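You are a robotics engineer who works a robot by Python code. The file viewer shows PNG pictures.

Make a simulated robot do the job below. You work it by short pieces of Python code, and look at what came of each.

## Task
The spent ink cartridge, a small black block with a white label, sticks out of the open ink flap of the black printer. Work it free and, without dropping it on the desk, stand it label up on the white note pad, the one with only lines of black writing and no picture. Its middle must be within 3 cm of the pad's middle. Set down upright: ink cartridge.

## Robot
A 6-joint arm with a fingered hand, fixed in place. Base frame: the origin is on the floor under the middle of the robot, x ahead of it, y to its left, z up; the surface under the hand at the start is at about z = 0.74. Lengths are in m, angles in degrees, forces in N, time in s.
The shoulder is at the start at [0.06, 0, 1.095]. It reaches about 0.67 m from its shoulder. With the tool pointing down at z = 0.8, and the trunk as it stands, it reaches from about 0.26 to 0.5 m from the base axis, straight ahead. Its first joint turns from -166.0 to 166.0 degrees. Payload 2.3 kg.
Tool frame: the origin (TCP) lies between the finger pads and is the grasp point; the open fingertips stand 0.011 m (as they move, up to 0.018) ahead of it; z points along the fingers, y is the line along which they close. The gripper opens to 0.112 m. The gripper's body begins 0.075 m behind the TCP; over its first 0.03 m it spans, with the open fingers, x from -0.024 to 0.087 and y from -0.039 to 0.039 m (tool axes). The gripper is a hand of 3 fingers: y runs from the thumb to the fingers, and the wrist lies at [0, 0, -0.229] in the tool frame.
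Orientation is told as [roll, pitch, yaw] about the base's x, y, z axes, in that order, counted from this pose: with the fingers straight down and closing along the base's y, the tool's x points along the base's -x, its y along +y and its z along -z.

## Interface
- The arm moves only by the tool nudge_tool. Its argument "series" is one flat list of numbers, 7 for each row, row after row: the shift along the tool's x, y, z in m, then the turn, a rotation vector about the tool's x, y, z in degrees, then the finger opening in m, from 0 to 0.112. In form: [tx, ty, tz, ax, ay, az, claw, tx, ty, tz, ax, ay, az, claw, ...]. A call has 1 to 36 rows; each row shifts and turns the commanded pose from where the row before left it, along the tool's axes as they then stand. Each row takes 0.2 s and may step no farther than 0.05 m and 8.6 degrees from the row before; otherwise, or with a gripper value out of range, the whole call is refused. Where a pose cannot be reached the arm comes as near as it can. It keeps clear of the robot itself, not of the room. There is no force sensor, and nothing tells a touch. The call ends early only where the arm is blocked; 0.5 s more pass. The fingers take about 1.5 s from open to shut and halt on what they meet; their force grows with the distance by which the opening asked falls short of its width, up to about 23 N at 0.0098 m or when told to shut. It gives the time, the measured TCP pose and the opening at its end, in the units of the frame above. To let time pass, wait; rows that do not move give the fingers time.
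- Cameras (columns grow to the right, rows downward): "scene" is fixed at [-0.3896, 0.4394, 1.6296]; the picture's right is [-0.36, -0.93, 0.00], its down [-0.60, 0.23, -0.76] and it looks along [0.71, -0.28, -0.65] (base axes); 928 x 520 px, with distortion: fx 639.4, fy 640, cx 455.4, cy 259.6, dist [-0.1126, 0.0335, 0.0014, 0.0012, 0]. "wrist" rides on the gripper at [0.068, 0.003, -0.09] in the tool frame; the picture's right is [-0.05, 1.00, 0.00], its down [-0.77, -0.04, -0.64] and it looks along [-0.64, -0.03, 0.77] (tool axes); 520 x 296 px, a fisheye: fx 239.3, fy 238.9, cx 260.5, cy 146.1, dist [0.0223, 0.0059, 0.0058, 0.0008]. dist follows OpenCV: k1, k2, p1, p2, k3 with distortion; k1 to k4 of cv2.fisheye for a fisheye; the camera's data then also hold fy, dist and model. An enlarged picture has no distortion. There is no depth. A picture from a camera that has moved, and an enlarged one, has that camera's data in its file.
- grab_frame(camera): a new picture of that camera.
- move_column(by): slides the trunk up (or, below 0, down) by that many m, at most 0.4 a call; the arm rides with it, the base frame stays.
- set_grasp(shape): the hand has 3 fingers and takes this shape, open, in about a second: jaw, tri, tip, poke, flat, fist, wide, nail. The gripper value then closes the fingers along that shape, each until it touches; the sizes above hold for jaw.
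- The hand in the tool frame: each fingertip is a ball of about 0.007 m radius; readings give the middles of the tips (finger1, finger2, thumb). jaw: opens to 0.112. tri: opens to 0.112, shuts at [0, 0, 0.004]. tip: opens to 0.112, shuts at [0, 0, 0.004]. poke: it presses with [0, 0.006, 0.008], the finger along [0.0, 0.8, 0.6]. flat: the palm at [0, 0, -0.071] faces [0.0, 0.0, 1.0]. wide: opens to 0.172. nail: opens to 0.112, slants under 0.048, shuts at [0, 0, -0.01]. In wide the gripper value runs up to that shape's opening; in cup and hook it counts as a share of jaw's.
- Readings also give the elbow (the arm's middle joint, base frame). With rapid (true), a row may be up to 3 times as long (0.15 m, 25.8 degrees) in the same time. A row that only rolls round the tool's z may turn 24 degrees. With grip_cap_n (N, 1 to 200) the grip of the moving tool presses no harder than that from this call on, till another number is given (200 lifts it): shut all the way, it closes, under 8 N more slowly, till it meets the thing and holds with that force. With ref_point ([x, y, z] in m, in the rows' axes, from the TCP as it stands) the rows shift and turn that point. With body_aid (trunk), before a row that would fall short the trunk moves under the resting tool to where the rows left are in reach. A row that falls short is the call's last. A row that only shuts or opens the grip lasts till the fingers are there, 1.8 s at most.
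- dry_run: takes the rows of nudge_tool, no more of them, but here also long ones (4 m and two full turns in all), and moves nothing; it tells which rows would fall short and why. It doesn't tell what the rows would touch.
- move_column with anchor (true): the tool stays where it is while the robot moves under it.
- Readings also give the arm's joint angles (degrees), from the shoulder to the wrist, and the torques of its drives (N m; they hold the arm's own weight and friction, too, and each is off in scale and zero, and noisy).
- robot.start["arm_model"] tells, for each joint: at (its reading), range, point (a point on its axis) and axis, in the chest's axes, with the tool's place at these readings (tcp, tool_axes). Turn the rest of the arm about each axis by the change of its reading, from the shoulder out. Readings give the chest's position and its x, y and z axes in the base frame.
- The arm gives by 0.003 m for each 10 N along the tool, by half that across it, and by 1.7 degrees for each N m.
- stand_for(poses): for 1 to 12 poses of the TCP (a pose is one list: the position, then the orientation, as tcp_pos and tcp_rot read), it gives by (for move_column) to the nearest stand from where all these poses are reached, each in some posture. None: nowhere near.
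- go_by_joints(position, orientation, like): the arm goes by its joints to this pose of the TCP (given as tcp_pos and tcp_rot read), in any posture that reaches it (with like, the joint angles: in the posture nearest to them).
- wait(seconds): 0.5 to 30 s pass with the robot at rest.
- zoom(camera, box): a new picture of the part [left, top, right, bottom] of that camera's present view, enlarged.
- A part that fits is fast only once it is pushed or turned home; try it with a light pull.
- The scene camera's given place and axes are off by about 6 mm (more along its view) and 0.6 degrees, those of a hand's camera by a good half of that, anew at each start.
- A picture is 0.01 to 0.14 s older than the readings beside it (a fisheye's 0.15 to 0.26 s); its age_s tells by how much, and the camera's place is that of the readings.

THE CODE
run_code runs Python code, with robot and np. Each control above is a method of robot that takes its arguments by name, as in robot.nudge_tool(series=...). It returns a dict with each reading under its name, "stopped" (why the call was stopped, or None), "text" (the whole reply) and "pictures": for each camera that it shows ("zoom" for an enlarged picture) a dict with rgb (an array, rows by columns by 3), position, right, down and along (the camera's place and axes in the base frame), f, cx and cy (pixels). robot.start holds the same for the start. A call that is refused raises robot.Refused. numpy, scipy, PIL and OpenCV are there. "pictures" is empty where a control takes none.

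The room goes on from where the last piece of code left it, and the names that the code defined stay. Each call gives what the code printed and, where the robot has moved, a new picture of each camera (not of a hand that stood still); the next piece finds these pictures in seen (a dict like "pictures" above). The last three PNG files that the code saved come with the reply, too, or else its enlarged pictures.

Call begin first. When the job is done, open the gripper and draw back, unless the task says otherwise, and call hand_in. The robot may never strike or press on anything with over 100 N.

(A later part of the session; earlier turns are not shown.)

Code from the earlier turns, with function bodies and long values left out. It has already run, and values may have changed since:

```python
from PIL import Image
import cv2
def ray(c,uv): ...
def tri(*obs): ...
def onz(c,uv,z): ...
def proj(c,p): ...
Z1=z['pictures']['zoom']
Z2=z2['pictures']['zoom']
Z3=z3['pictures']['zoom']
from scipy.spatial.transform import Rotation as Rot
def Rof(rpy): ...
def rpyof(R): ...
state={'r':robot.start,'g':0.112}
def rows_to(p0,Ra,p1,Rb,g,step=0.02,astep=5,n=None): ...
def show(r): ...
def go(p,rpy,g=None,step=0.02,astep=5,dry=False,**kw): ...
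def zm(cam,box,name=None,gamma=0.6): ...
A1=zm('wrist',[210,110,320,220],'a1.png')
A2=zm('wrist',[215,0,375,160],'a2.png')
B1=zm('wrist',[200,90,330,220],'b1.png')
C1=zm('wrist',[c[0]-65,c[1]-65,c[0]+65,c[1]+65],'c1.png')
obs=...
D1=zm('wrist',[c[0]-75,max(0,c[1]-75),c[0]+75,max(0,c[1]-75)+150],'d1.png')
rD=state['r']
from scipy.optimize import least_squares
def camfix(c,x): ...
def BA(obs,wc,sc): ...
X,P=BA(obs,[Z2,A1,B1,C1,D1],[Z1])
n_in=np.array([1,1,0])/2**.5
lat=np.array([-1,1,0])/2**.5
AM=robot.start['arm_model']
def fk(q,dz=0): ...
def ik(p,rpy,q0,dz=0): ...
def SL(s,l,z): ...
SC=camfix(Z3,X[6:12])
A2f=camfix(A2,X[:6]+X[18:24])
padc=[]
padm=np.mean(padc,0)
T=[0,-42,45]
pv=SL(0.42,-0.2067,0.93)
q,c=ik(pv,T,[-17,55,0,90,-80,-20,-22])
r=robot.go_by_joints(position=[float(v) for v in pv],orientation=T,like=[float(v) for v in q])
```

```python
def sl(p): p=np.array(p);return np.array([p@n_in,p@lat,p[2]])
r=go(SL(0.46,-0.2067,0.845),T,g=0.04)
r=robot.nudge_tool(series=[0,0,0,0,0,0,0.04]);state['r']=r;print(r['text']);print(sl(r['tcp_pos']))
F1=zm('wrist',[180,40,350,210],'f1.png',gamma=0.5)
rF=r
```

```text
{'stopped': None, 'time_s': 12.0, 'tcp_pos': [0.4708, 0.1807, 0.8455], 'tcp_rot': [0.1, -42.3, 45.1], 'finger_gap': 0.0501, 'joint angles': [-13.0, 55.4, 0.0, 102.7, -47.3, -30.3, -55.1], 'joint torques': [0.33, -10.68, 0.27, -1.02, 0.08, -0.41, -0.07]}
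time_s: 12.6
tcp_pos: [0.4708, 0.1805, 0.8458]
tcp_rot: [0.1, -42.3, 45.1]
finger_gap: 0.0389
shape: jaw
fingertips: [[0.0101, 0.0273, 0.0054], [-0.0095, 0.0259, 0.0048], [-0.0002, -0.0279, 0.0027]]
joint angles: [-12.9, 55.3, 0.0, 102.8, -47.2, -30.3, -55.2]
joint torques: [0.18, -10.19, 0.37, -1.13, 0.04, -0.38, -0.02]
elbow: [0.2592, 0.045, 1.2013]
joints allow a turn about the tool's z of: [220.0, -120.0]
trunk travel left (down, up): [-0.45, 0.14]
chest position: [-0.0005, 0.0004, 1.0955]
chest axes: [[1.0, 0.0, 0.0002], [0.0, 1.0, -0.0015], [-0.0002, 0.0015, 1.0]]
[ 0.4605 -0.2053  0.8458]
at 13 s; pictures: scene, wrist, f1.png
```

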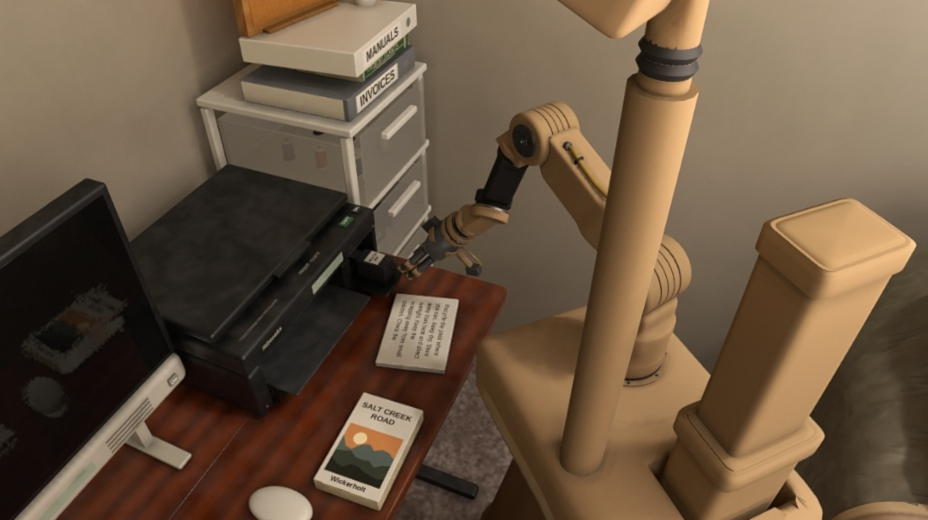

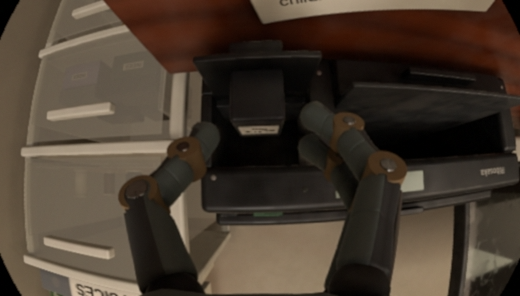

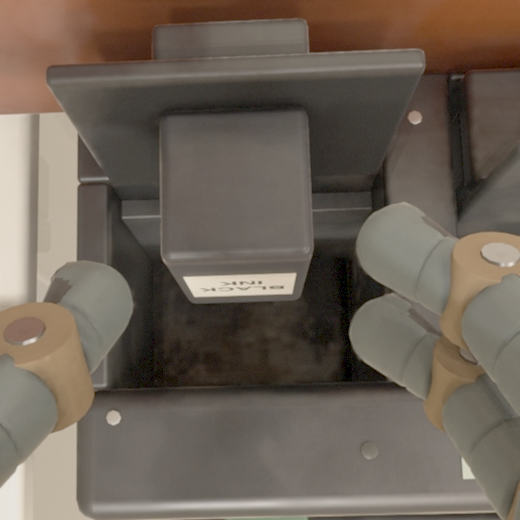

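```python
from PIL import ImageDraw
def tips(r): 
    R=Rof(r['tcp_rot']);return [np.array(r['tcp_pos'])+R@np.array(t) for t in r['fingertips']]
def overlay(c,pts,name,r=None,gamma=0.5):
    im=Image.fromarray((255*(c['rgb']/255.)**gamma).astype(np.uint8));d=ImageDraw.Draw(im)
    cf=camfix(c,X[:6])
    for p in pts:
        u,v=proj(cf,p);d.ellipse([u-2,v-2,u+2,v+2],outline='red')
    if r:
        for p in tips(r):
            u,v=proj(cf,p);rad=c['f']*0.007/((p-cf['position'])@cf['along']);d.ellipse([u-rad,v-rad,u+rad,v+rad],outline='blue')
    im.save(name)
overlay(F1,P.values(),'f1o.png',rF)
for k,uv in {'labLT':(293,294),'labRT':(194,297),'labRB':(183,277),'labLB':(297,273),'screw':(113,417),'screw2':(415,117),'dot':(369,451),'flapL':(422,52),'flapR':(50,69),'topFL':(310,252),'topFR':(164,257),'botFL':(305,112),'botFR':(163,116)}.items():
    print(k,proj(camfix(F1,X[:6]),P[k])-uv)
    obs[k].append((F1,uv))
X2,P2=BA(obs,[Z2,A1,B1,C1,D1,F1],[Z1])
for k,p in P2.items():print(k,sl(p))
```

```text
labLT [ 1.1094 -3.1991]
labRT [ 0.587  -4.6162]
labRB [ 1.714  -5.6896]
labLB [ 1.3956 -3.7349]
screw [ 1.3226 -3.5944]
screw2 [ 0.8289 -3.7086]
dot [ 1.4051 -5.2002]
flapL [ 3.9033 -1.1327]
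flapR [ 1.9333 -0.3648]
topFL [ 1.3887 -3.4934]
topFR [ 4.7945 -8.4631]
botFL [ 1.2406 -4.0884]
botFR [ 4.5085 -2.8296]
cost 26.010376526154957 he [ 0.001  -0.0032 -0.0013] [-0.0521  0.1132 -0.2052] scene [ 0.0024  0.0029 -0.0042] [-0.7602  0.3881  0.5355]
[0.0002 0.0003 0.0001] [-0.0545 -0.0159  0.0207]
[0.0008 0.0003 0.0004] [-0.0474  0.0846 -0.0566]
[ 0.0002  0.0003 -0.0011] [ 0.0244  0.0279 -0.0034]
[-0.0031 -0.0007 -0.0001] [ 0.0227 -0.1297 -0.0298]
[ 0.0003 -0.      0.0002] [0.0032 0.0486 0.0463]
[ 0.0004 -0.0005  0.0002] [ 0.0411 -0.0017 -0.0139]
labLT [ 0.5603 -0.1906  0.823 ]
labRT [ 0.5607 -0.223   0.8226]
labRB [ 0.5308 -0.2227  0.8226]
labLB [ 0.5307 -0.1907  0.8229]
screw [ 0.57   -0.2516  0.8607]
screw2 [ 0.5702 -0.1448  0.7591]
dot [ 0.5701 -0.1672  0.8739]
pad [ 0.4994 -0.1998  0.7493]
flapL [ 0.4997 -0.1598  0.7766]
flapR [ 0.4998 -0.2511  0.7768]
topFL [ 0.5149 -0.1882  0.8212]
topFR [ 0.5144 -0.2249  0.8207]
topBL [ 0.5762 -0.1878  0.8211]
topBR [ 0.5764 -0.2249  0.8205]
botFL [ 0.5143 -0.1879  0.7832]
botFR [ 0.5134 -0.2248  0.7832]
railL [ 0.5934 -0.1833  0.7787]
railR [ 0.593  -0.2534  0.7792]
deskcorner [ 0.5985 -0.3139  0.7358]
at 13 s; pictures: f1o.png
```

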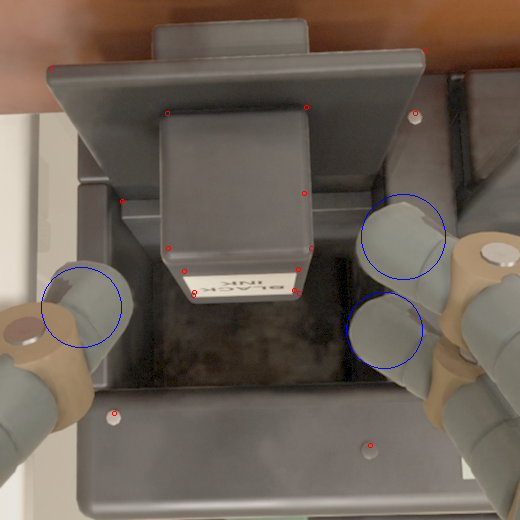

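```python
X,P=X2,P2
r=robot.nudge_tool(series=[0,0,0,0,0,0,0.072]);state['r']=r;state['g']=0.072
r=go(SL(0.505,-0.2066,0.844),T,step=0.012)
print(sl(r['tcp_pos']))
print(go(SL(0.540,-0.2066,0.805),T,step=0.008,dry=True)['text'])
r=go(SL(0.540,-0.2066,0.805),T,step=0.008)
print(sl(r['tcp_pos']),[sl(t) for t in tips(r)])
G1=zm('wrist',[160,40,360,240],'g1.png',gamma=0.5)
G2=zm('scene',[335,215,455,310],'g2.png',gamma=0.5)
```

```text
{'stopped': None, 'time_s': 14.8, 'tcp_pos': [0.5064, 0.2108, 0.8427], 'tcp_rot': [0.0, -42.0, 44.8], 'finger_gap': 0.0707, 'joint angles': [-16.7, 61.6, 0.0, 86.5, -65.4, -22.7, -35.8], 'joint torques': [0.77, -11.72, 0.25, -1.35, 0.07, -0.36, -0.02]}
[ 0.5071 -0.209   0.8427]
every row is in reach
fingertips at the last pose, as now bent (base frame): [[0.493, 0.263, 0.796], [0.504, 0.273, 0.809], [0.559, 0.207, 0.803]]
{'stopped': None, 'time_s': 16.5, 'tcp_pos': [0.5266, 0.2358, 0.8055], 'tcp_rot': [0.0, -42.0, 44.8], 'finger_gap': 0.0707, 'joint angles': [-19.3, 74.7, 0.0, 68.2, -78.5, -19.7, -21.3], 'joint torques': [0.08, -12.52, 0.31, -1.4, 0.09, -0.17, -0.05]}
[ 0.5391 -0.2056  0.8055] [array([ 0.5349, -0.1626,  0.7957]), array([ 0.5507, -0.1629,  0.8077]), array([ 0.5417, -0.2482,  0.8032])]
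at 17 s; pictures: scene, wrist, g1.png, g2.png
```

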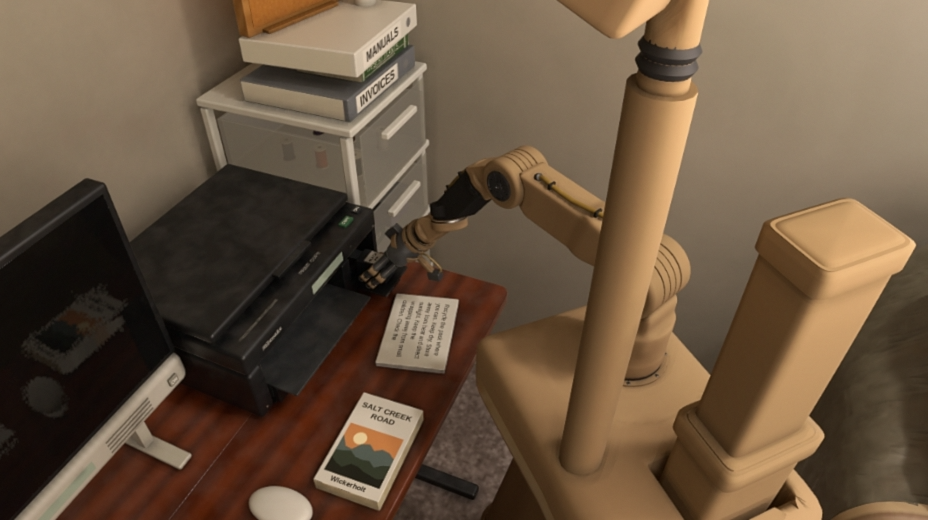

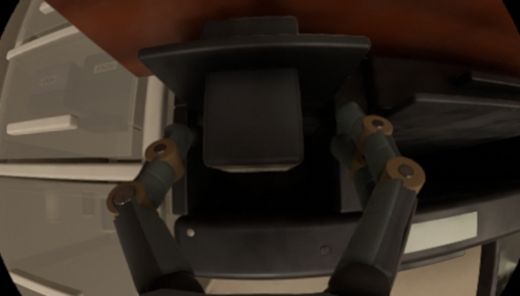

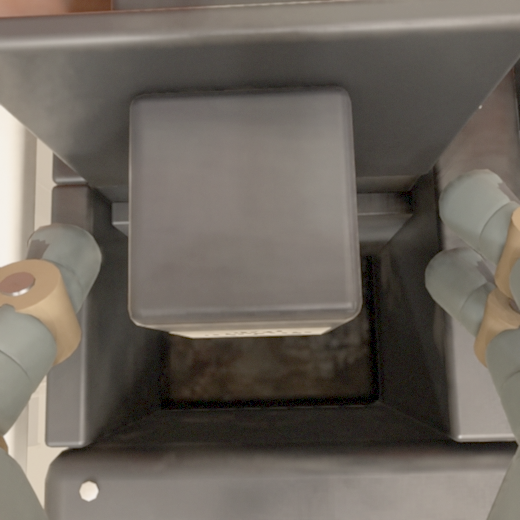

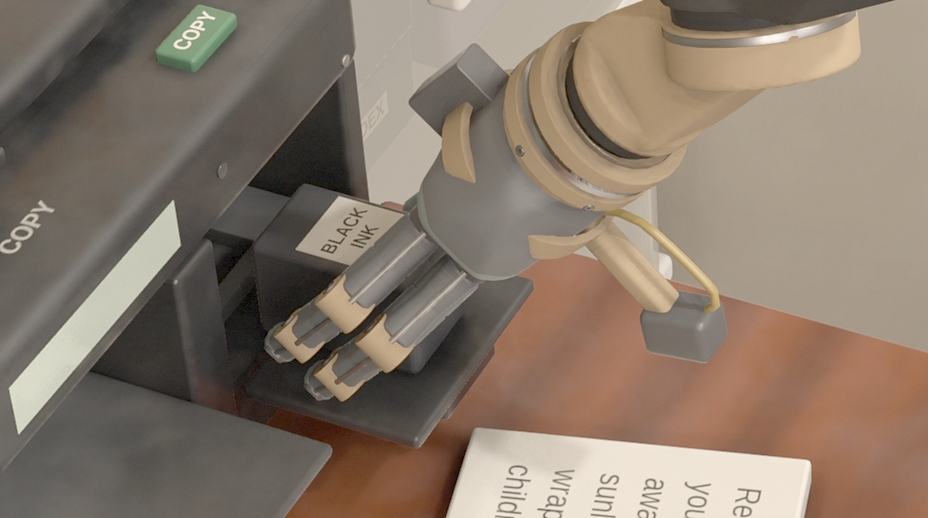

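```python
def ons(c,uv,s):
    o,d=ray(c,uv);return o+d*(s-o@n_in)/(d@n_in)
Gf=camfix(G1,X[:6])
pts=[ons(Gf,uv,0.5135) for uv in [(129,210),(357,205),(243,88),(246,322)]]
for p in pts:print(sl(p))
print('screw',sl(ons(Gf,(89,491),0.570)))
R=Rof(r['tcp_rot']);mid=(pts[0]+pts[1])/2
off=R.T@(mid+n_in*0.028-np.array(r['tcp_pos']));print(off)
```

```text
[ 0.5135 -0.2239  0.8009]
[ 0.5135 -0.1873  0.8015]
[ 0.5135 -0.205   0.7809]
[ 0.5135 -0.2054  0.8195]
screw [ 0.57   -0.2492  0.8567]
[0.0011 0.     0.0048]
at 17 s; pictures: none, as the robot has not moved
```

```python
r=robot.nudge_tool(series=[0,0,0,0,0,0,0.045, 0,0,0,0,0,0,0.0, 0,0,0,0,0,0,0.0]);state['r']=r;state['g']=0.0
print(r['text']);print(sl(r['tcp_pos']),[sl(t) for t in tips(r)])
rG=r
H1=zm('wrist',[160,40,360,240],'h1.png',gamma=0.5)
H2=zm('scene',[335,215,455,310],'h2.png',gamma=0.5)
```

```text
time_s: 18.4
tcp_pos: [0.5266, 0.2357, 0.8057]
tcp_rot: [0.1, -42.1, 44.8]
finger_gap: 0.0361
shape: jaw
fingertips: [[0.01, 0.0249, 0.0036], [-0.0096, 0.0254, 0.0043], [-0.0005, -0.0232, 0.003]]
joint angles: [-19.3, 74.6, 0.0, 68.3, -78.2, -19.7, -21.6]
joint torques: [0.03, -11.78, 0.23, -1.65, 0.03, -0.19, 0.0]
elbow: [0.2742, 0.0749, 1.1274]
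joints allow a turn about the tool's z of: [190.0, -150.0]
trunk travel left (down, up): [-0.45, 0.14]
chest position: [-0.0003, 0.0006, 1.0955]
chest axes: [[1.0, 0.0, 0.0], [0.0, 1.0, -0.0017], [0.0, 0.0017, 1.0]]
[ 0.539  -0.2057  0.8057] [array([ 0.5341, -0.1808,  0.7964]), array([ 0.5491, -0.1803,  0.809 ]), array([ 0.5414, -0.2289,  0.8038])]
at 18 s; pictures: scene, wrist, h1.png, h2.png
```

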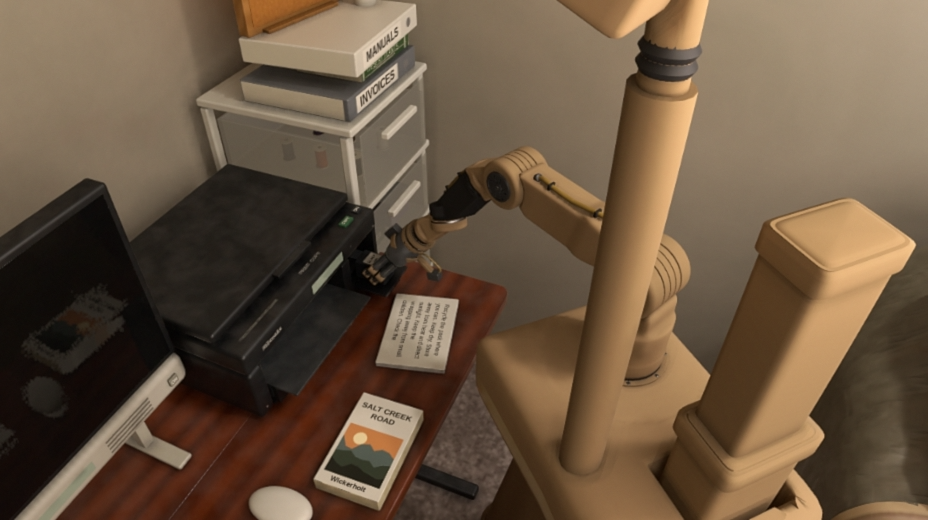

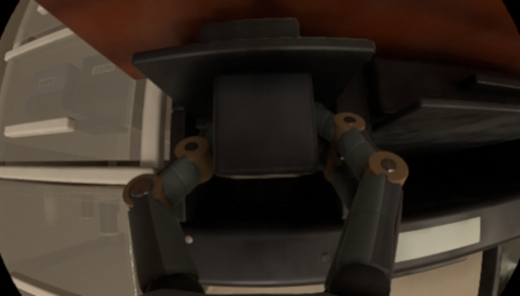

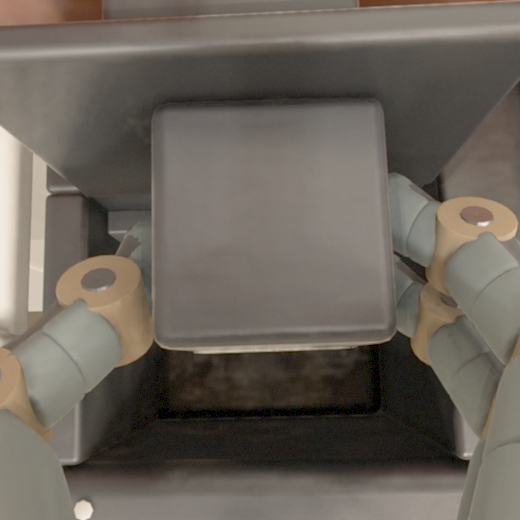

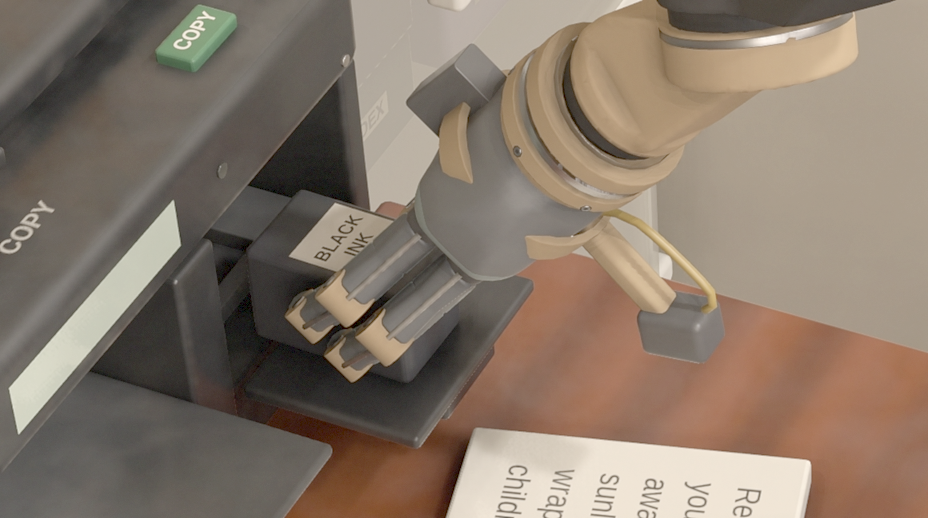

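```python
def rel(d,n,g=0.0,**kw):
    R=Rof(T);v=R.T@np.array(d)/n
    r=robot.nudge_tool(series=[float(x) for x in (list(v)+[0,0,0,g])*n],**kw);state['r']=r;show(r);print(sl(r['tcp_pos']),r['fingertips']);return r
r=rel(SL(-0.006,0,0.0005),4)
I1=zm('wrist',[160,40,360,240],'i1.png',gamma=0.5)
I2=zm('scene',[335,215,455,310],'i2.png',gamma=0.5)
```

```text
{'stopped': None, 'time_s': 19.6, 'tcp_pos': [0.5227, 0.231, 0.8071], 'tcp_rot': [0.1, -42.1, 44.7], 'finger_gap': 0.0361, 'joint angles': [-18.8, 73.3, 0.0, 71.4, -72.8, -20.3, -27.3], 'joint torques': [0.1, -11.47, 0.22, -1.98, 0.01, -0.22, 0.02]}
[ 0.5329 -0.2063  0.8071] [[0.01, 0.0249, 0.0036], [-0.0096, 0.0254, 0.0043], [-0.0005, -0.0232, 0.003]]
at 20 s; pictures: scene, wrist, i1.png, i2.png
```

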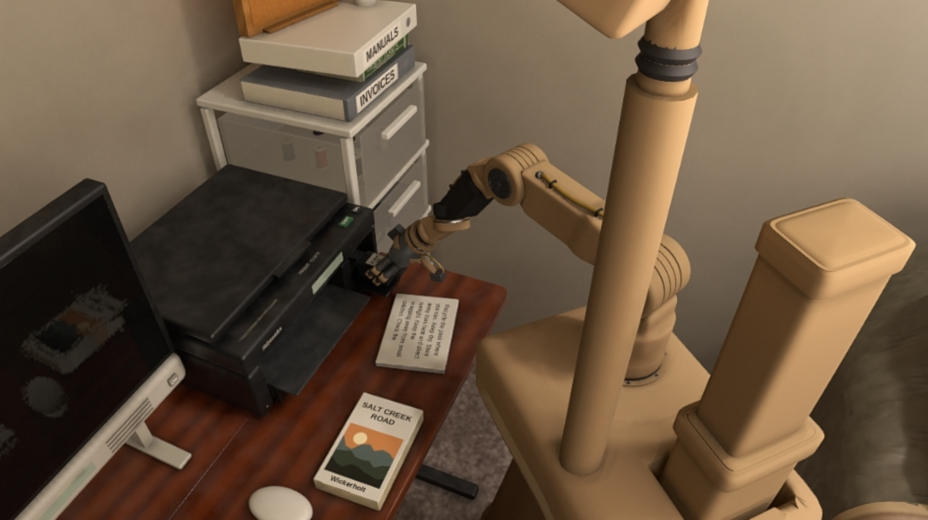

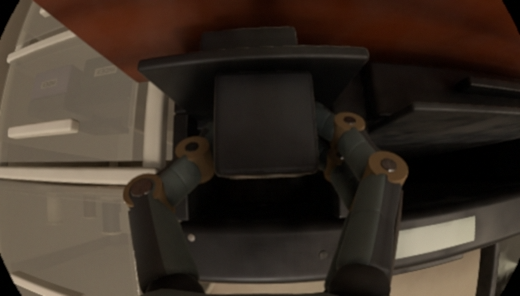

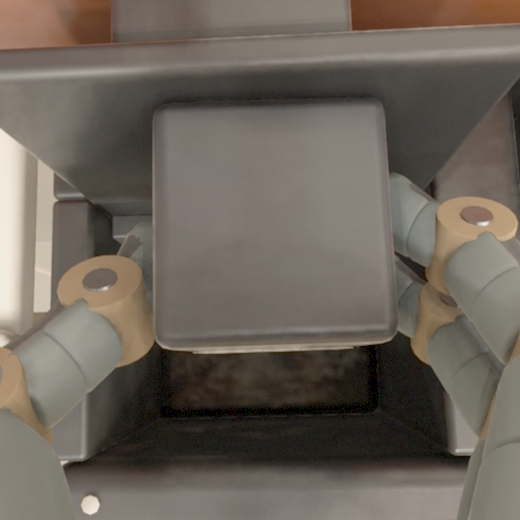

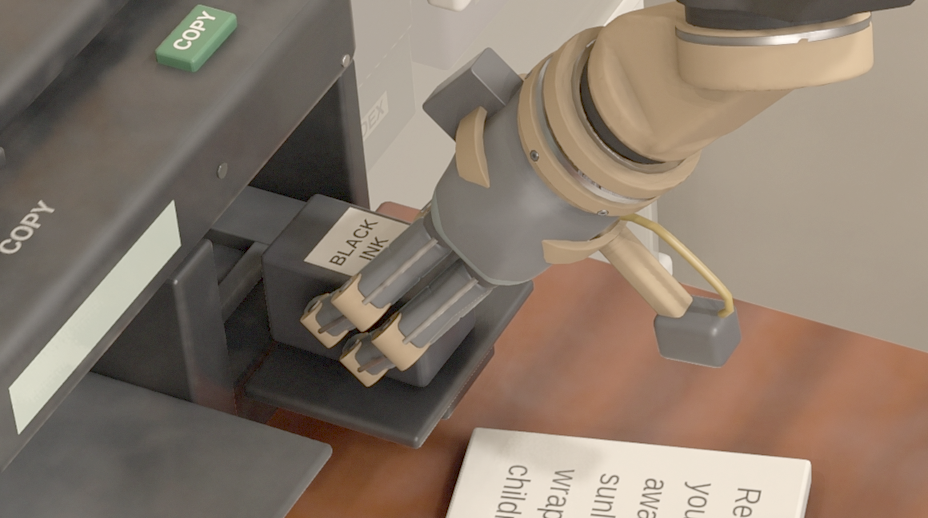

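```python
r=rel(SL(-0.025,0,0.002),8)
J1=zm('wrist',[160,40,360,240],'j1.png',gamma=0.5)
J2=zm('scene',[335,215,455,310],'j2.png',gamma=0.5)
```

```text
{'stopped': None, 'time_s': 21.5, 'tcp_pos': [0.5053, 0.2123, 0.8083], 'tcp_rot': [0.1, -42.1, 44.8], 'finger_gap': 0.0361, 'joint angles': [-17.1, 68.9, 0.0, 82.6, -55.9, -24.0, -44.8], 'joint torques': [0.34, -11.3, 0.11, -1.65, -0.01, -0.33, 0.03]}
[ 0.5074 -0.2072  0.8083] [[0.01, 0.0249, 0.0036], [-0.0096, 0.0254, 0.0043], [-0.0005, -0.0232, 0.003]]
at 22 s; pictures: scene, wrist, j1.png, j2.png
```

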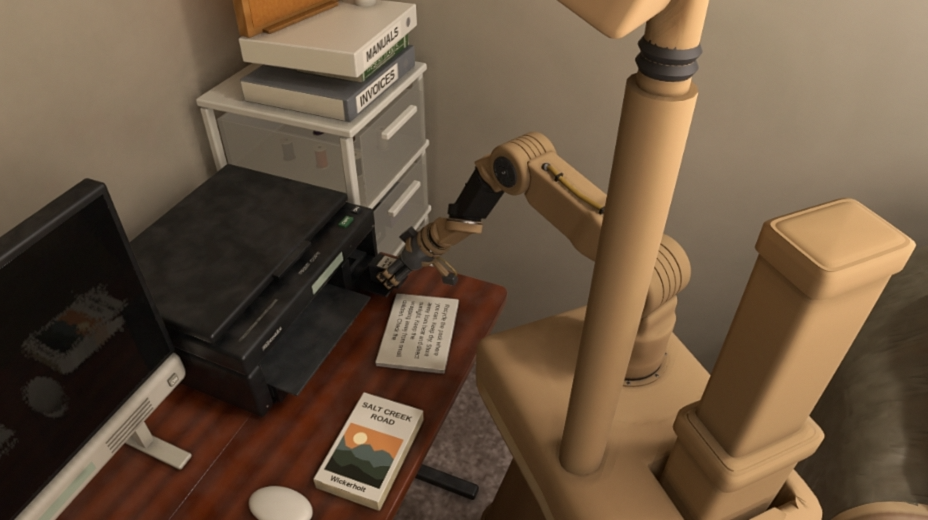

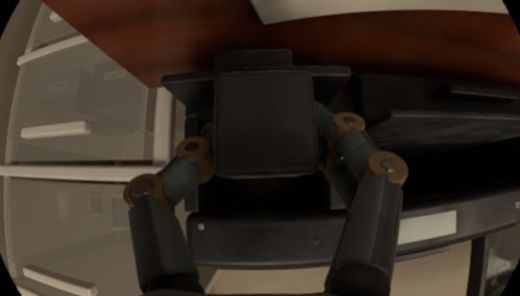

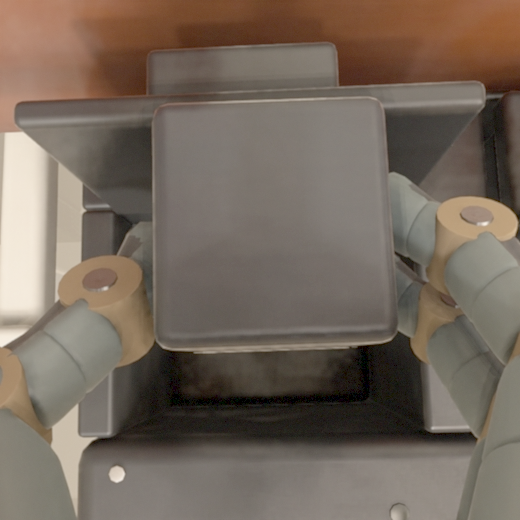

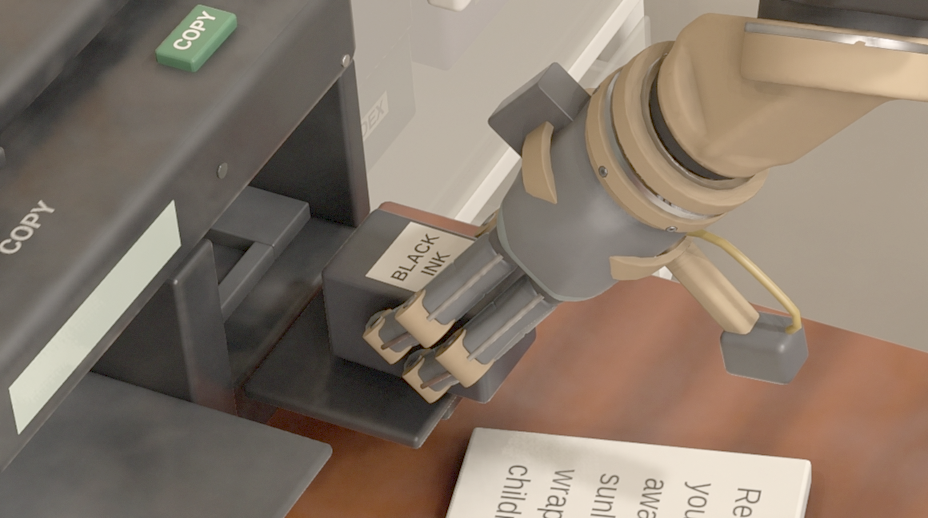

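```python
r=rel(SL(-0.012,0,0.025),5)
tgt=np.array([padm[0],padm[1],0])-0.006*n_in-0.001*lat
print(tgt,sl(tgt))
print(go(tgt+[0,0,0.83],T,step=0.015,dry=True)['text'])
r=go(tgt+[0,0,0.83],T,step=0.015)
print(go(tgt+[0,0,0.77],T,step=0.015,dry=True)['text'])
K1=zm('wrist',[160,40,360,240],'k1.png',gamma=0.5)
K2=zm('scene',[360,255,510,385],'k2.png',gamma=0.6)
```

```text
{'stopped': None, 'time_s': 22.8, 'tcp_pos': [0.4971, 0.2045, 0.8352], 'tcp_rot': [0.0, -42.1, 44.8], 'finger_gap': 0.0361, 'joint angles': [-16.1, 61.8, 0.0, 90.3, -55.6, -24.9, -45.6], 'joint torques': [0.0, -10.46, 0.24, -1.71, 0.01, -0.35, 0.02]}
[ 0.4961 -0.2069  0.8352] [[0.01, 0.0249, 0.0036], [-0.0096, 0.0254, 0.0043], [-0.0005, -0.0232, 0.003]]
[0.3833 0.1991 0.    ] [ 0.4118 -0.1302  0.    ]
every row is in reach
fingertips at the last pose, as now bent (base frame): [[0.361, 0.213, 0.819], [0.371, 0.224, 0.833], [0.4, 0.184, 0.827]]
{'stopped': None, 'time_s': 24.9, 'tcp_pos': [0.3814, 0.1988, 0.8291], 'tcp_rot': [0.3, -42.0, 44.9], 'finger_gap': 0.0357, 'joint angles': [-22.0, 52.6, 0.0, 127.0, -11.1, -48.5, -76.5], 'joint torques': [-0.26, -9.5, 0.13, -0.75, -0.09, -0.47, 0.03]}
every row is in reach
fingertips at the last pose, as now bent (base frame): [[0.363, 0.213, 0.76], [0.373, 0.224, 0.774], [0.401, 0.184, 0.768]]
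at 25 s; pictures: scene, wrist, k1.png, k2.png
```

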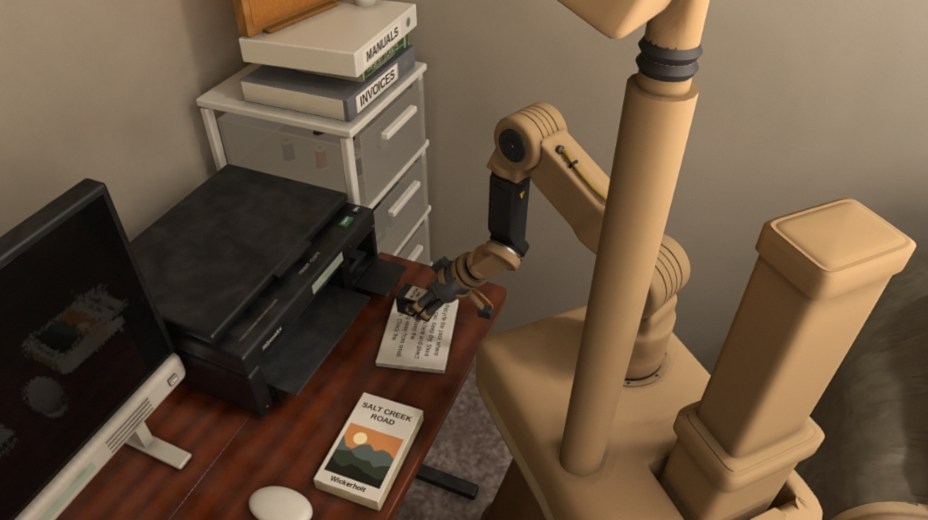

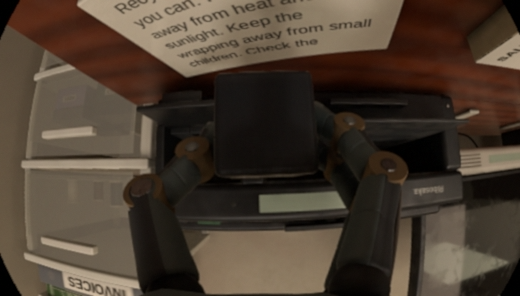

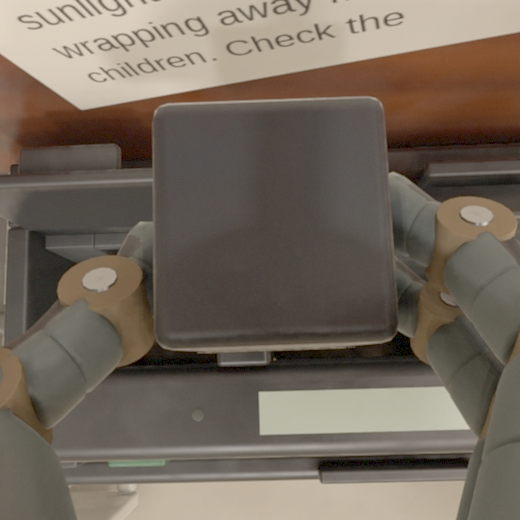

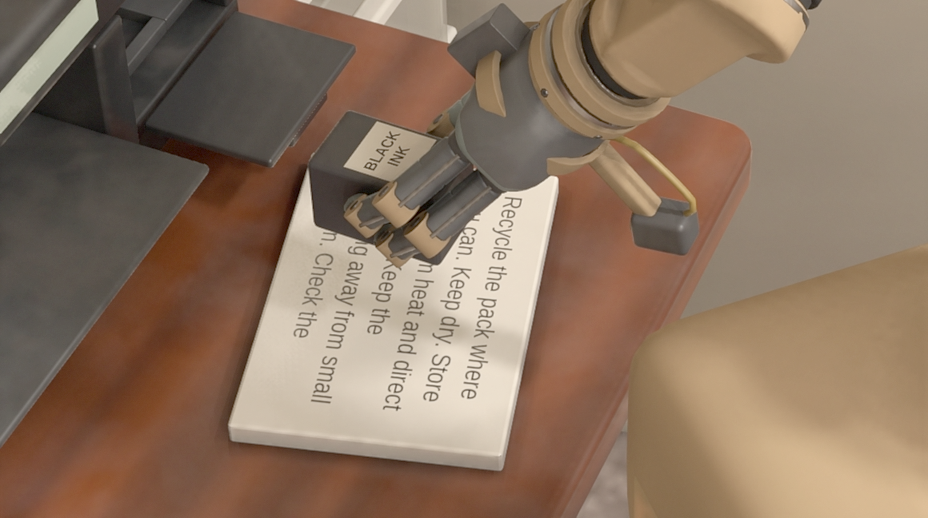

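```python
r=go(tgt+[0,0,0.783],T,step=0.008)
r=robot.wait(seconds=0.5);state['r']=r;show(r)
L1=zm('wrist',[160,20,360,220],'l1.png',gamma=0.6)
L2=zm('scene',[370,280,470,370],'l2.png',gamma=0.6)
# cartridge bottom in the hand, from the grasp picture
Hf=camfix(H1,X[:6]);RG=Rof(rG['tcp_rot'])
for uv in [(270,98),(275,345),(152,222),(391,220)]:
    p=ons(Hf,uv,0.5135);t=RG.T@(p-np.array(rG['tcp_pos']));print(sl(p),np.array(r['tcp_pos'])+Rof(r['tcp_rot'])@t)
```

```text
{'stopped': None, 'time_s': 26.4, 'tcp_pos': [0.3844, 0.1991, 0.7822], 'tcp_rot': [0.1, -41.6, 45.1], 'finger_gap': 0.0357, 'joint angles': [-22.3, 64.6, 0.0, 119.2, -7.7, -52.7, -77.9], 'joint torques': [0.29, -10.03, 0.14, -0.12, 0.0, -0.42, -0.03]}
{'stopped': None, 'time_s': 26.9, 'tcp_pos': [0.3843, 0.199, 0.7825], 'tcp_rot': [0.1, -41.5, 45.1], 'finger_gap': 0.0357, 'joint angles': [-22.3, 64.5, 0.0, 119.3, -7.7, -52.6, -77.9], 'joint torques': [0.08, -9.8, 0.26, -0.37, -0.02, -0.55, -0.01]}
[ 0.5135 -0.2006  0.783 ] [0.3626 0.1842 0.7601]
[ 0.5135 -0.2011  0.8234] [0.3632 0.1842 0.8004]
[ 0.5135 -0.2202  0.8032] [0.3766 0.1707 0.7803]
[ 0.5135 -0.1822  0.8043] [0.3496 0.1974 0.7814]
at 27 s; pictures: scene, wrist, l1.png, l2.png
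```

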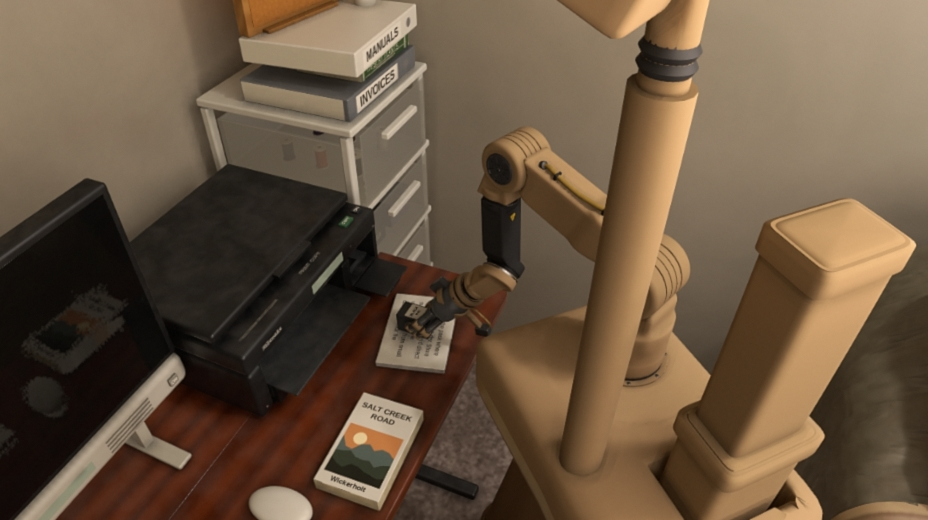

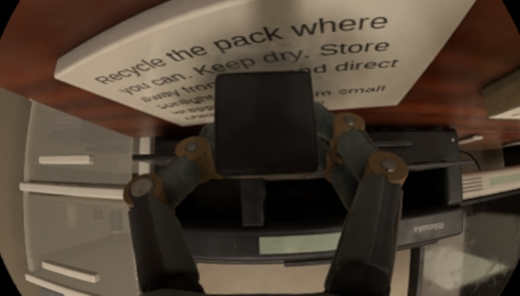

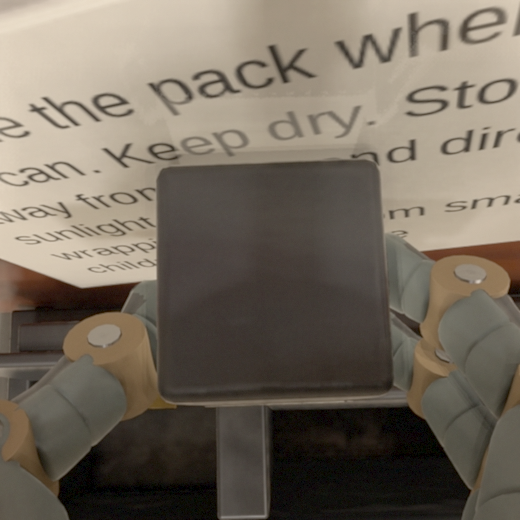

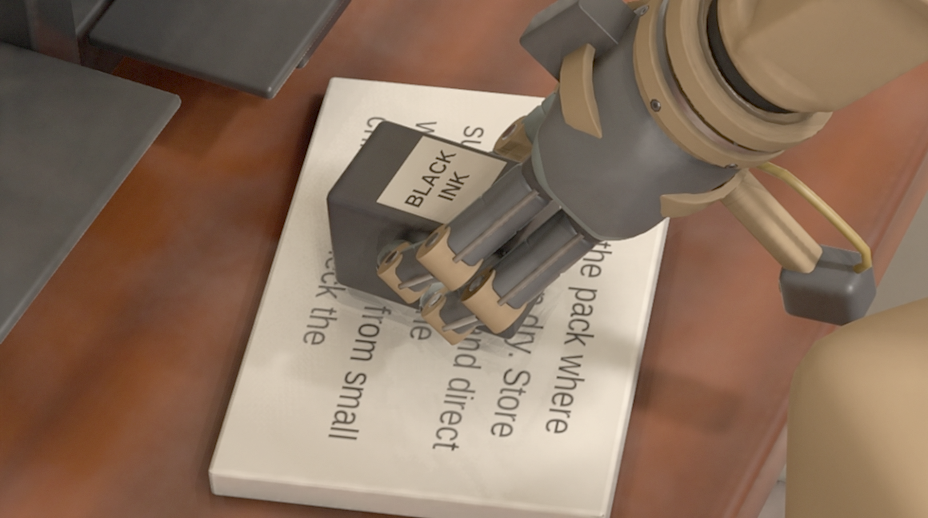

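```python
def rect(c,h,cx,cy,half=0.03,res=0.0003):
    g=np.arange(-half,half,res);S,Lg=np.meshgrid(g,g)
    pts=np.array([cx,cy,h])+S[...,None]*n_in*0.5+Lg[...,None]*lat
    q=pts-c['position'];zz=q@c['along']
    u=c['cx']+c['f']*(q@c['right'])/zz;v=c['cy']+c['f']*(q@c['down'])/zz
    return cv2.remap(cv2.cvtColor(c['rgb'],cv2.COLOR_RGB2GRAY).astype(np.float32),u.astype(np.float32),v.astype(np.float32),cv2.INTER_LINEAR)
Lf=camfix(L1,X[:6]);A2f=camfix(A2,X[:6]+X[18:24])
c0=onz(Lf,(260,80),0.75);print(c0)
for h in np.arange(0.744,0.758,0.001):
    a=rect(A2f,h,c0[0],c0[1],half=0.026);b=rect(Lf,h,c0[0],c0[1],half=0.02)
    b=cv2.GaussianBlur(b,(0,0),2)
    m=cv2.matchTemplate(a,b,cv2.TM_CCOEFF_NORMED);_,mx,_,loc=cv2.minMaxLoc(m)
    print(round(h,3),round(mx,3),(loc[0]-20)*0.00015,(loc[1]-20)*0.0003)
```

```text
[0.3558 0.1761 0.75  ]
0.744 0.169 -0.0029999999999999996 -0.005999999999999999
0.745 0.271 -0.0029999999999999996 -0.0045
0.746 0.338 -0.0029999999999999996 -0.0048
0.747 0.431 -0.0029999999999999996 -0.0050999999999999995
0.748 0.563 -0.0029999999999999996 0.0006
0.749 0.728 -0.0025499999999999997 0.0006
0.75 0.768 -0.0014999999999999998 0.0003
0.751 0.787 -0.0003 0.0003
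0.752 0.769 0.0009 0.0
0.753 0.726 0.00225 0.0
0.754 0.622 0.0029999999999999996 -0.0003
0.755 0.298 0.0029999999999999996 -0.0012
0.756 0.182 0.0029999999999999996 0.0018
0.757 0.102 0.0029999999999999996 0.005999999999999999
0.758 0.054 -0.0029999999999999996 -0.005999999999999999
at 27 s; pictures: none, as the robot has not moved
```

```python
def gray(c): return cv2.cvtColor(c['rgb'],cv2.COLOR_RGB2GRAY).astype(np.float32)
def edges(c):
    g=cv2.GaussianBlur(gray(c),(0,0),1.5);col=g[:,240:300].mean(1);d=np.diff(col)
    return 140+int(np.argmin(d[140:190])),380+int(np.argmax(d[380:420]))
print(edges(L1))
for dz,n in [(-0.005,3),(-0.002,2),(-0.002,2)]:
    r=rel([0,0,dz],n)
    r=robot.wait(seconds=0.5);state['r']=r;show(r)
    M1=zm('wrist',[160,20,360,220],'m1.png',gamma=0.6);print(edges(M1))
M2=zm('scene',[370,280,470,370],'m2.png',gamma=0.6)
```

```text
(162, 398)
{'stopped': None, 'time_s': 27.8, 'tcp_pos': [0.3838, 0.1988, 0.778], 'tcp_rot': [0.1, -41.5, 45.1], 'finger_gap': 0.0357, 'joint angles': [-22.5, 65.6, 0.0, 118.6, -7.3, -53.1, -78.0], 'joint torques': [-0.03, -9.17, 0.23, -0.28, -0.02, -0.57, -0.03]}
[ 0.412  -0.1308  0.778 ] [[0.01, 0.0249, 0.0036], [-0.0096, 0.0254, 0.0043], [-0.0005, -0.0232, 0.003]]
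{'stopped': None, 'time_s': 28.3, 'tcp_pos': [0.3838, 0.1988, 0.7781], 'tcp_rot': [0.1, -41.5, 45.1], 'finger_gap': 0.0357, 'joint angles': [-22.5, 65.6, 0.0, 118.6, -7.3, -53.1, -78.0], 'joint torques': [0.12, -9.6, 0.15, -0.33, -0.04, -0.55, -0.05]}
(162, 398)
{'stopped': None, 'time_s': 28.9, 'tcp_pos': [0.3836, 0.1971, 0.7768], 'tcp_rot': [0.2, -41.5, 45.1], 'finger_gap': 0.0357, 'joint angles': [-22.2, 66.0, 0.0, 118.3, -7.4, -53.2, -78.0], 'joint torques': [0.47, -9.72, 0.18, -0.13, -0.04, -0.52, 0.01]}
[ 0.4106 -0.1319  0.7768] [[0.01, 0.0249, 0.0036], [-0.0096, 0.0254, 0.0043], [-0.0005, -0.0232, 0.003]]
{'stopped': None, 'time_s': 29.4, 'tcp_pos': [0.3836, 0.1971, 0.7769], 'tcp_rot': [0.2, -41.5, 45.1], 'finger_gap': 0.0357, 'joint angles': [-22.2, 66.0, 0.0, 118.3, -7.4, -53.2, -78.0], 'joint torques': [0.14, -9.27, 0.16, -0.37, -0.03, -0.48, -0.02]}
(161, 397)
{'stopped': None, 'time_s': 30.1, 'tcp_pos': [0.3835, 0.1972, 0.7764], 'tcp_rot': [0.2, -41.5, 45.1], 'finger_gap': 0.0357, 'joint angles': [-22.2, 66.2, 0.0, 118.1, -7.4, -53.3, -78.0], 'joint torques': [0.17, -7.75, 0.27, 0.17, -0.07, 0.14, -0.02]}
[ 0.4106 -0.1317  0.7764] [[0.01, 0.0249, 0.0036], [-0.0096, 0.0254, 0.0043], [-0.0005, -0.0232, 0.003]]
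{'stopped': None, 'time_s': 30.6, 'tcp_pos': [0.3835, 0.1972, 0.7764], 'tcp_rot': [0.2, -41.5, 45.1], 'finger_gap': 0.0357, 'joint angles': [-22.2, 66.2, 0.0, 118.1, -7.4, -53.3, -77.9], 'joint torques': [-0.18, -7.23, 0.15, -0.06, -0.04, 0.09, -0.06]}
(162, 398)
at 31 s; pictures: scene, wrist, m1.png, m2.png
```

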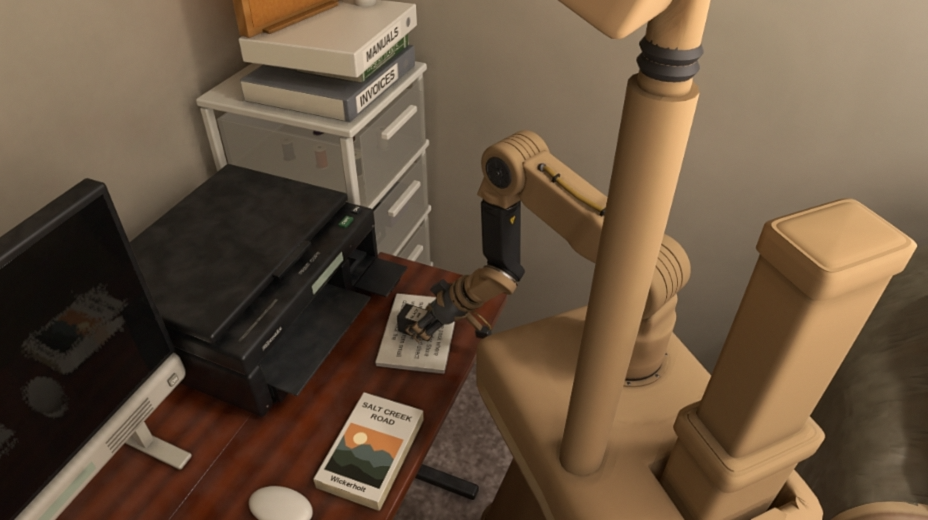

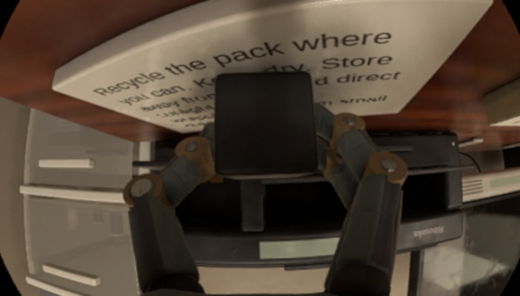

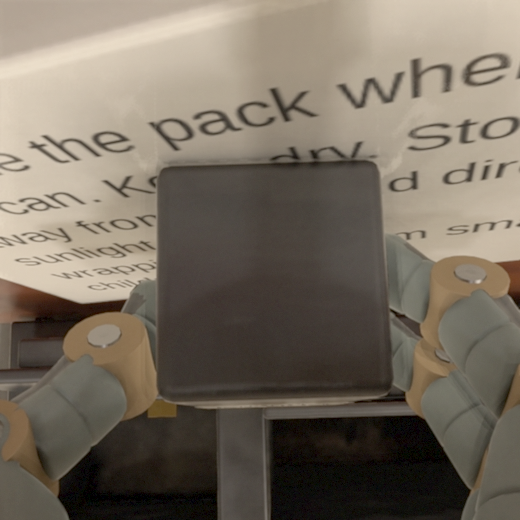

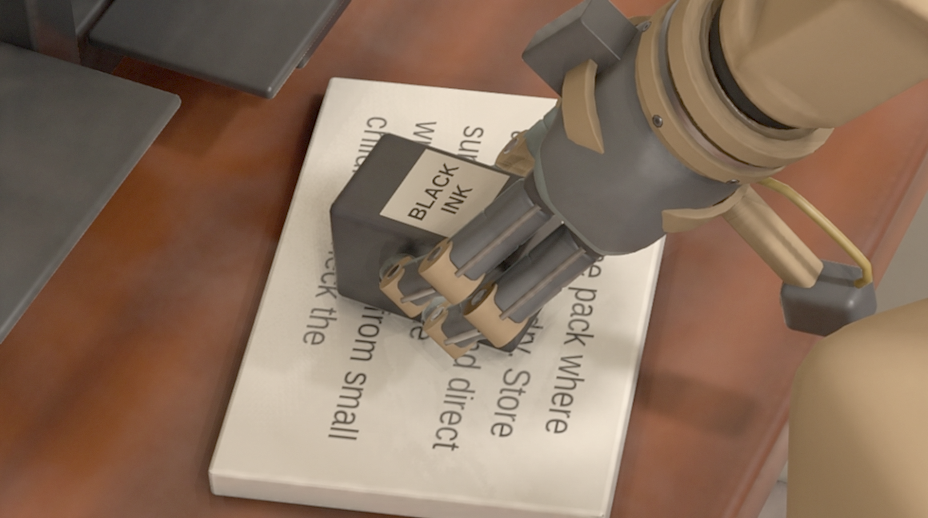

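```python
ser=[]
for g in [0.036,0.042,0.05,0.075]: ser+=[0,0,0,0,0,0,g]
r=robot.nudge_tool(series=ser);state['r']=r;state['g']=0.075;show(r);print(r['fingertips'])
N1=zm('wrist',[160,20,360,220],'n1.png',gamma=0.6)
if r['finger_gap']>0.065:
    r=rel(SL(-0.02,0,0.05),6,g=0.075)
    r=rel(SL(-0.01,0,0.07),5,g=0.075)
N2=zm('scene',[360,280,480,385],'n2.png',gamma=0.7)
```

```text
{'stopped': None, 'time_s': 32.5, 'tcp_pos': [0.3839, 0.1999, 0.7755], 'tcp_rot': [0.1, -41.5, 45.1], 'finger_gap': 0.072, 'joint angles': [-22.3, 66.4, 0.0, 118.0, -7.3, -53.2, -78.0], 'joint torques': [0.08, -9.05, 0.15, -0.2, -0.04, -0.42, 0.0]}
[[0.0109, 0.0447, 0.0033], [-0.0098, 0.0439, 0.0045], [-0.0001, -0.0455, 0.0027]]
{'stopped': None, 'time_s': 34.2, 'tcp_pos': [0.3696, 0.1852, 0.8249], 'tcp_rot': [0.1, -41.6, 45.1], 'finger_gap': 0.0721, 'joint angles': [-20.5, 53.1, 0.0, 130.7, -9.4, -52.5, -78.1], 'joint torques': [-0.52, -7.86, 0.2, -0.32, -0.06, -0.44, 0.03]}
[ 0.3923 -0.1304  0.8249] [[0.0109, 0.0447, 0.0033], [-0.0098, 0.0439, 0.0045], [-0.0001, -0.0455, 0.0027]]
{'stopped': None, 'time_s': 35.7, 'tcp_pos': [0.3634, 0.1781, 0.8924], 'tcp_rot': [0.0, -41.4, 45.1], 'finger_gap': 0.0721, 'joint angles': [-19.3, 33.5, 0.0, 139.0, -20.2, -40.5, -73.4], 'joint torques': [0.52, -6.97, 0.19, -0.53, 0.05, -0.53, -0.06]}
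[ 0.3829 -0.131   0.8924] [[0.0109, 0.0447, 0.0033], [-0.0098, 0.0439, 0.0045], [-0.0001, -0.0455, 0.0027]]
at 36 s; pictures: scene, wrist, n1.png, n2.png
```

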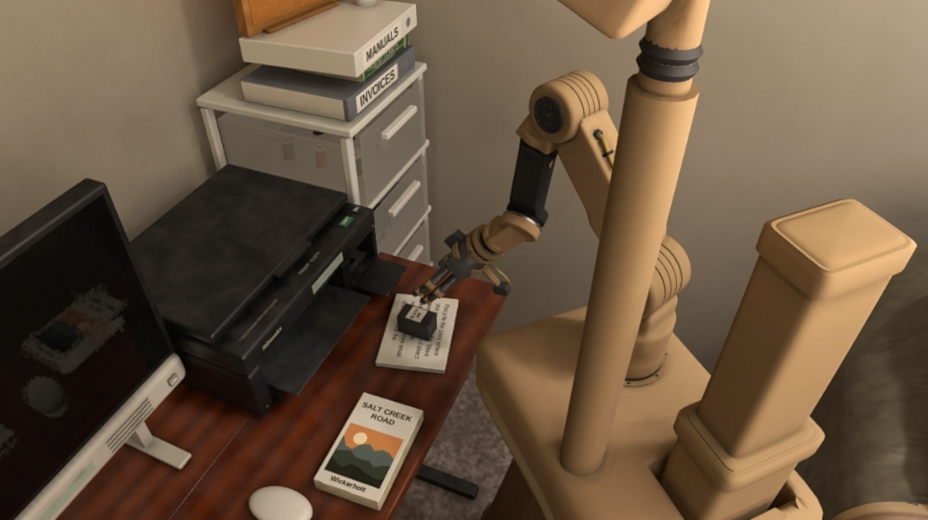

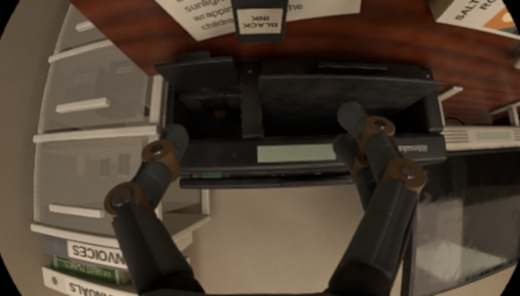

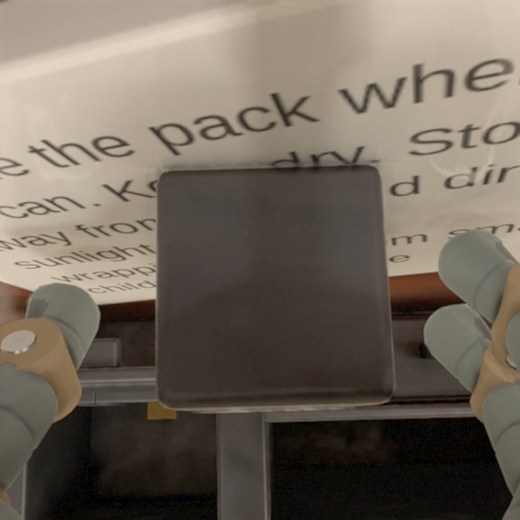

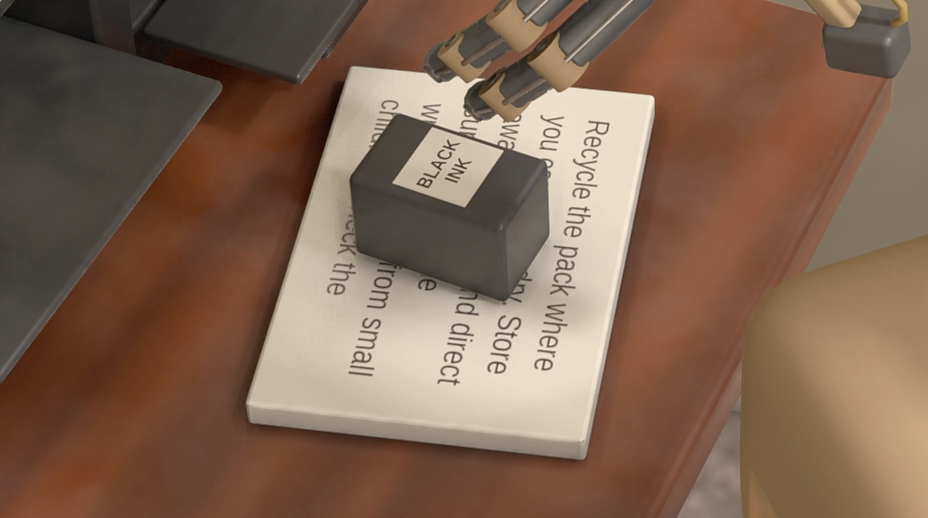

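```python
r=rel(SL(0.0,0,0.06),4,g=0.112)
r=robot.wait(seconds=2);state['r']=r
N3=zm('scene',[360,280,480,385],'n3.png',gamma=0.8)
Nf=camfix(N3,X[6:12])
pc=np.mean([onz(Nf,uv,0.751) for uv in [(350,67),(654,96),(585,441),(247,404)]],0)
lc=np.mean([onz(Nf,uv,0.793) for uv in [(432,127),(504,150),(465,207),(393,183)]],0)
print(pc,lc,np.linalg.norm((pc-lc)[:2]))
now=robot.grab_frame(camera='scene')['pictures']['scene']['rgb'].astype(float)
d=np.abs(cv2.GaussianBlur(now,(0,0),1)-cv2.GaussianBlur(robot.start['pictures']['scene']['rgb'].astype(float),(0,0),1)).max(2)
Image.fromarray(np.clip(d*5,0,255).astype(np.uint8)).save('diff.png')
```

```text
{'stopped': None, 'time_s': 37.1, 'tcp_pos': [0.3632, 0.1808, 0.9539], 'tcp_rot': [-0.6, -41.7, 45.7], 'finger_gap': 0.1119, 'joint angles': [-20.0, 16.9, 0.0, 139.2, -41.8, -25.4, -57.0], 'joint torques': [-0.31, -6.71, 0.13, -1.12, -0.01, -0.33, 0.01]}
[ 0.3847 -0.129   0.9539] [[0.01, 0.0627, 0.0055], [-0.01, 0.0622, 0.0047], [0.0005, -0.0641, 0.004]]
[0.3859 0.2028 0.751 ] [0.3863 0.2055 0.793 ] 0.002799591626722
at 39 s; pictures: scene, wrist, n3.png, diff.png
```

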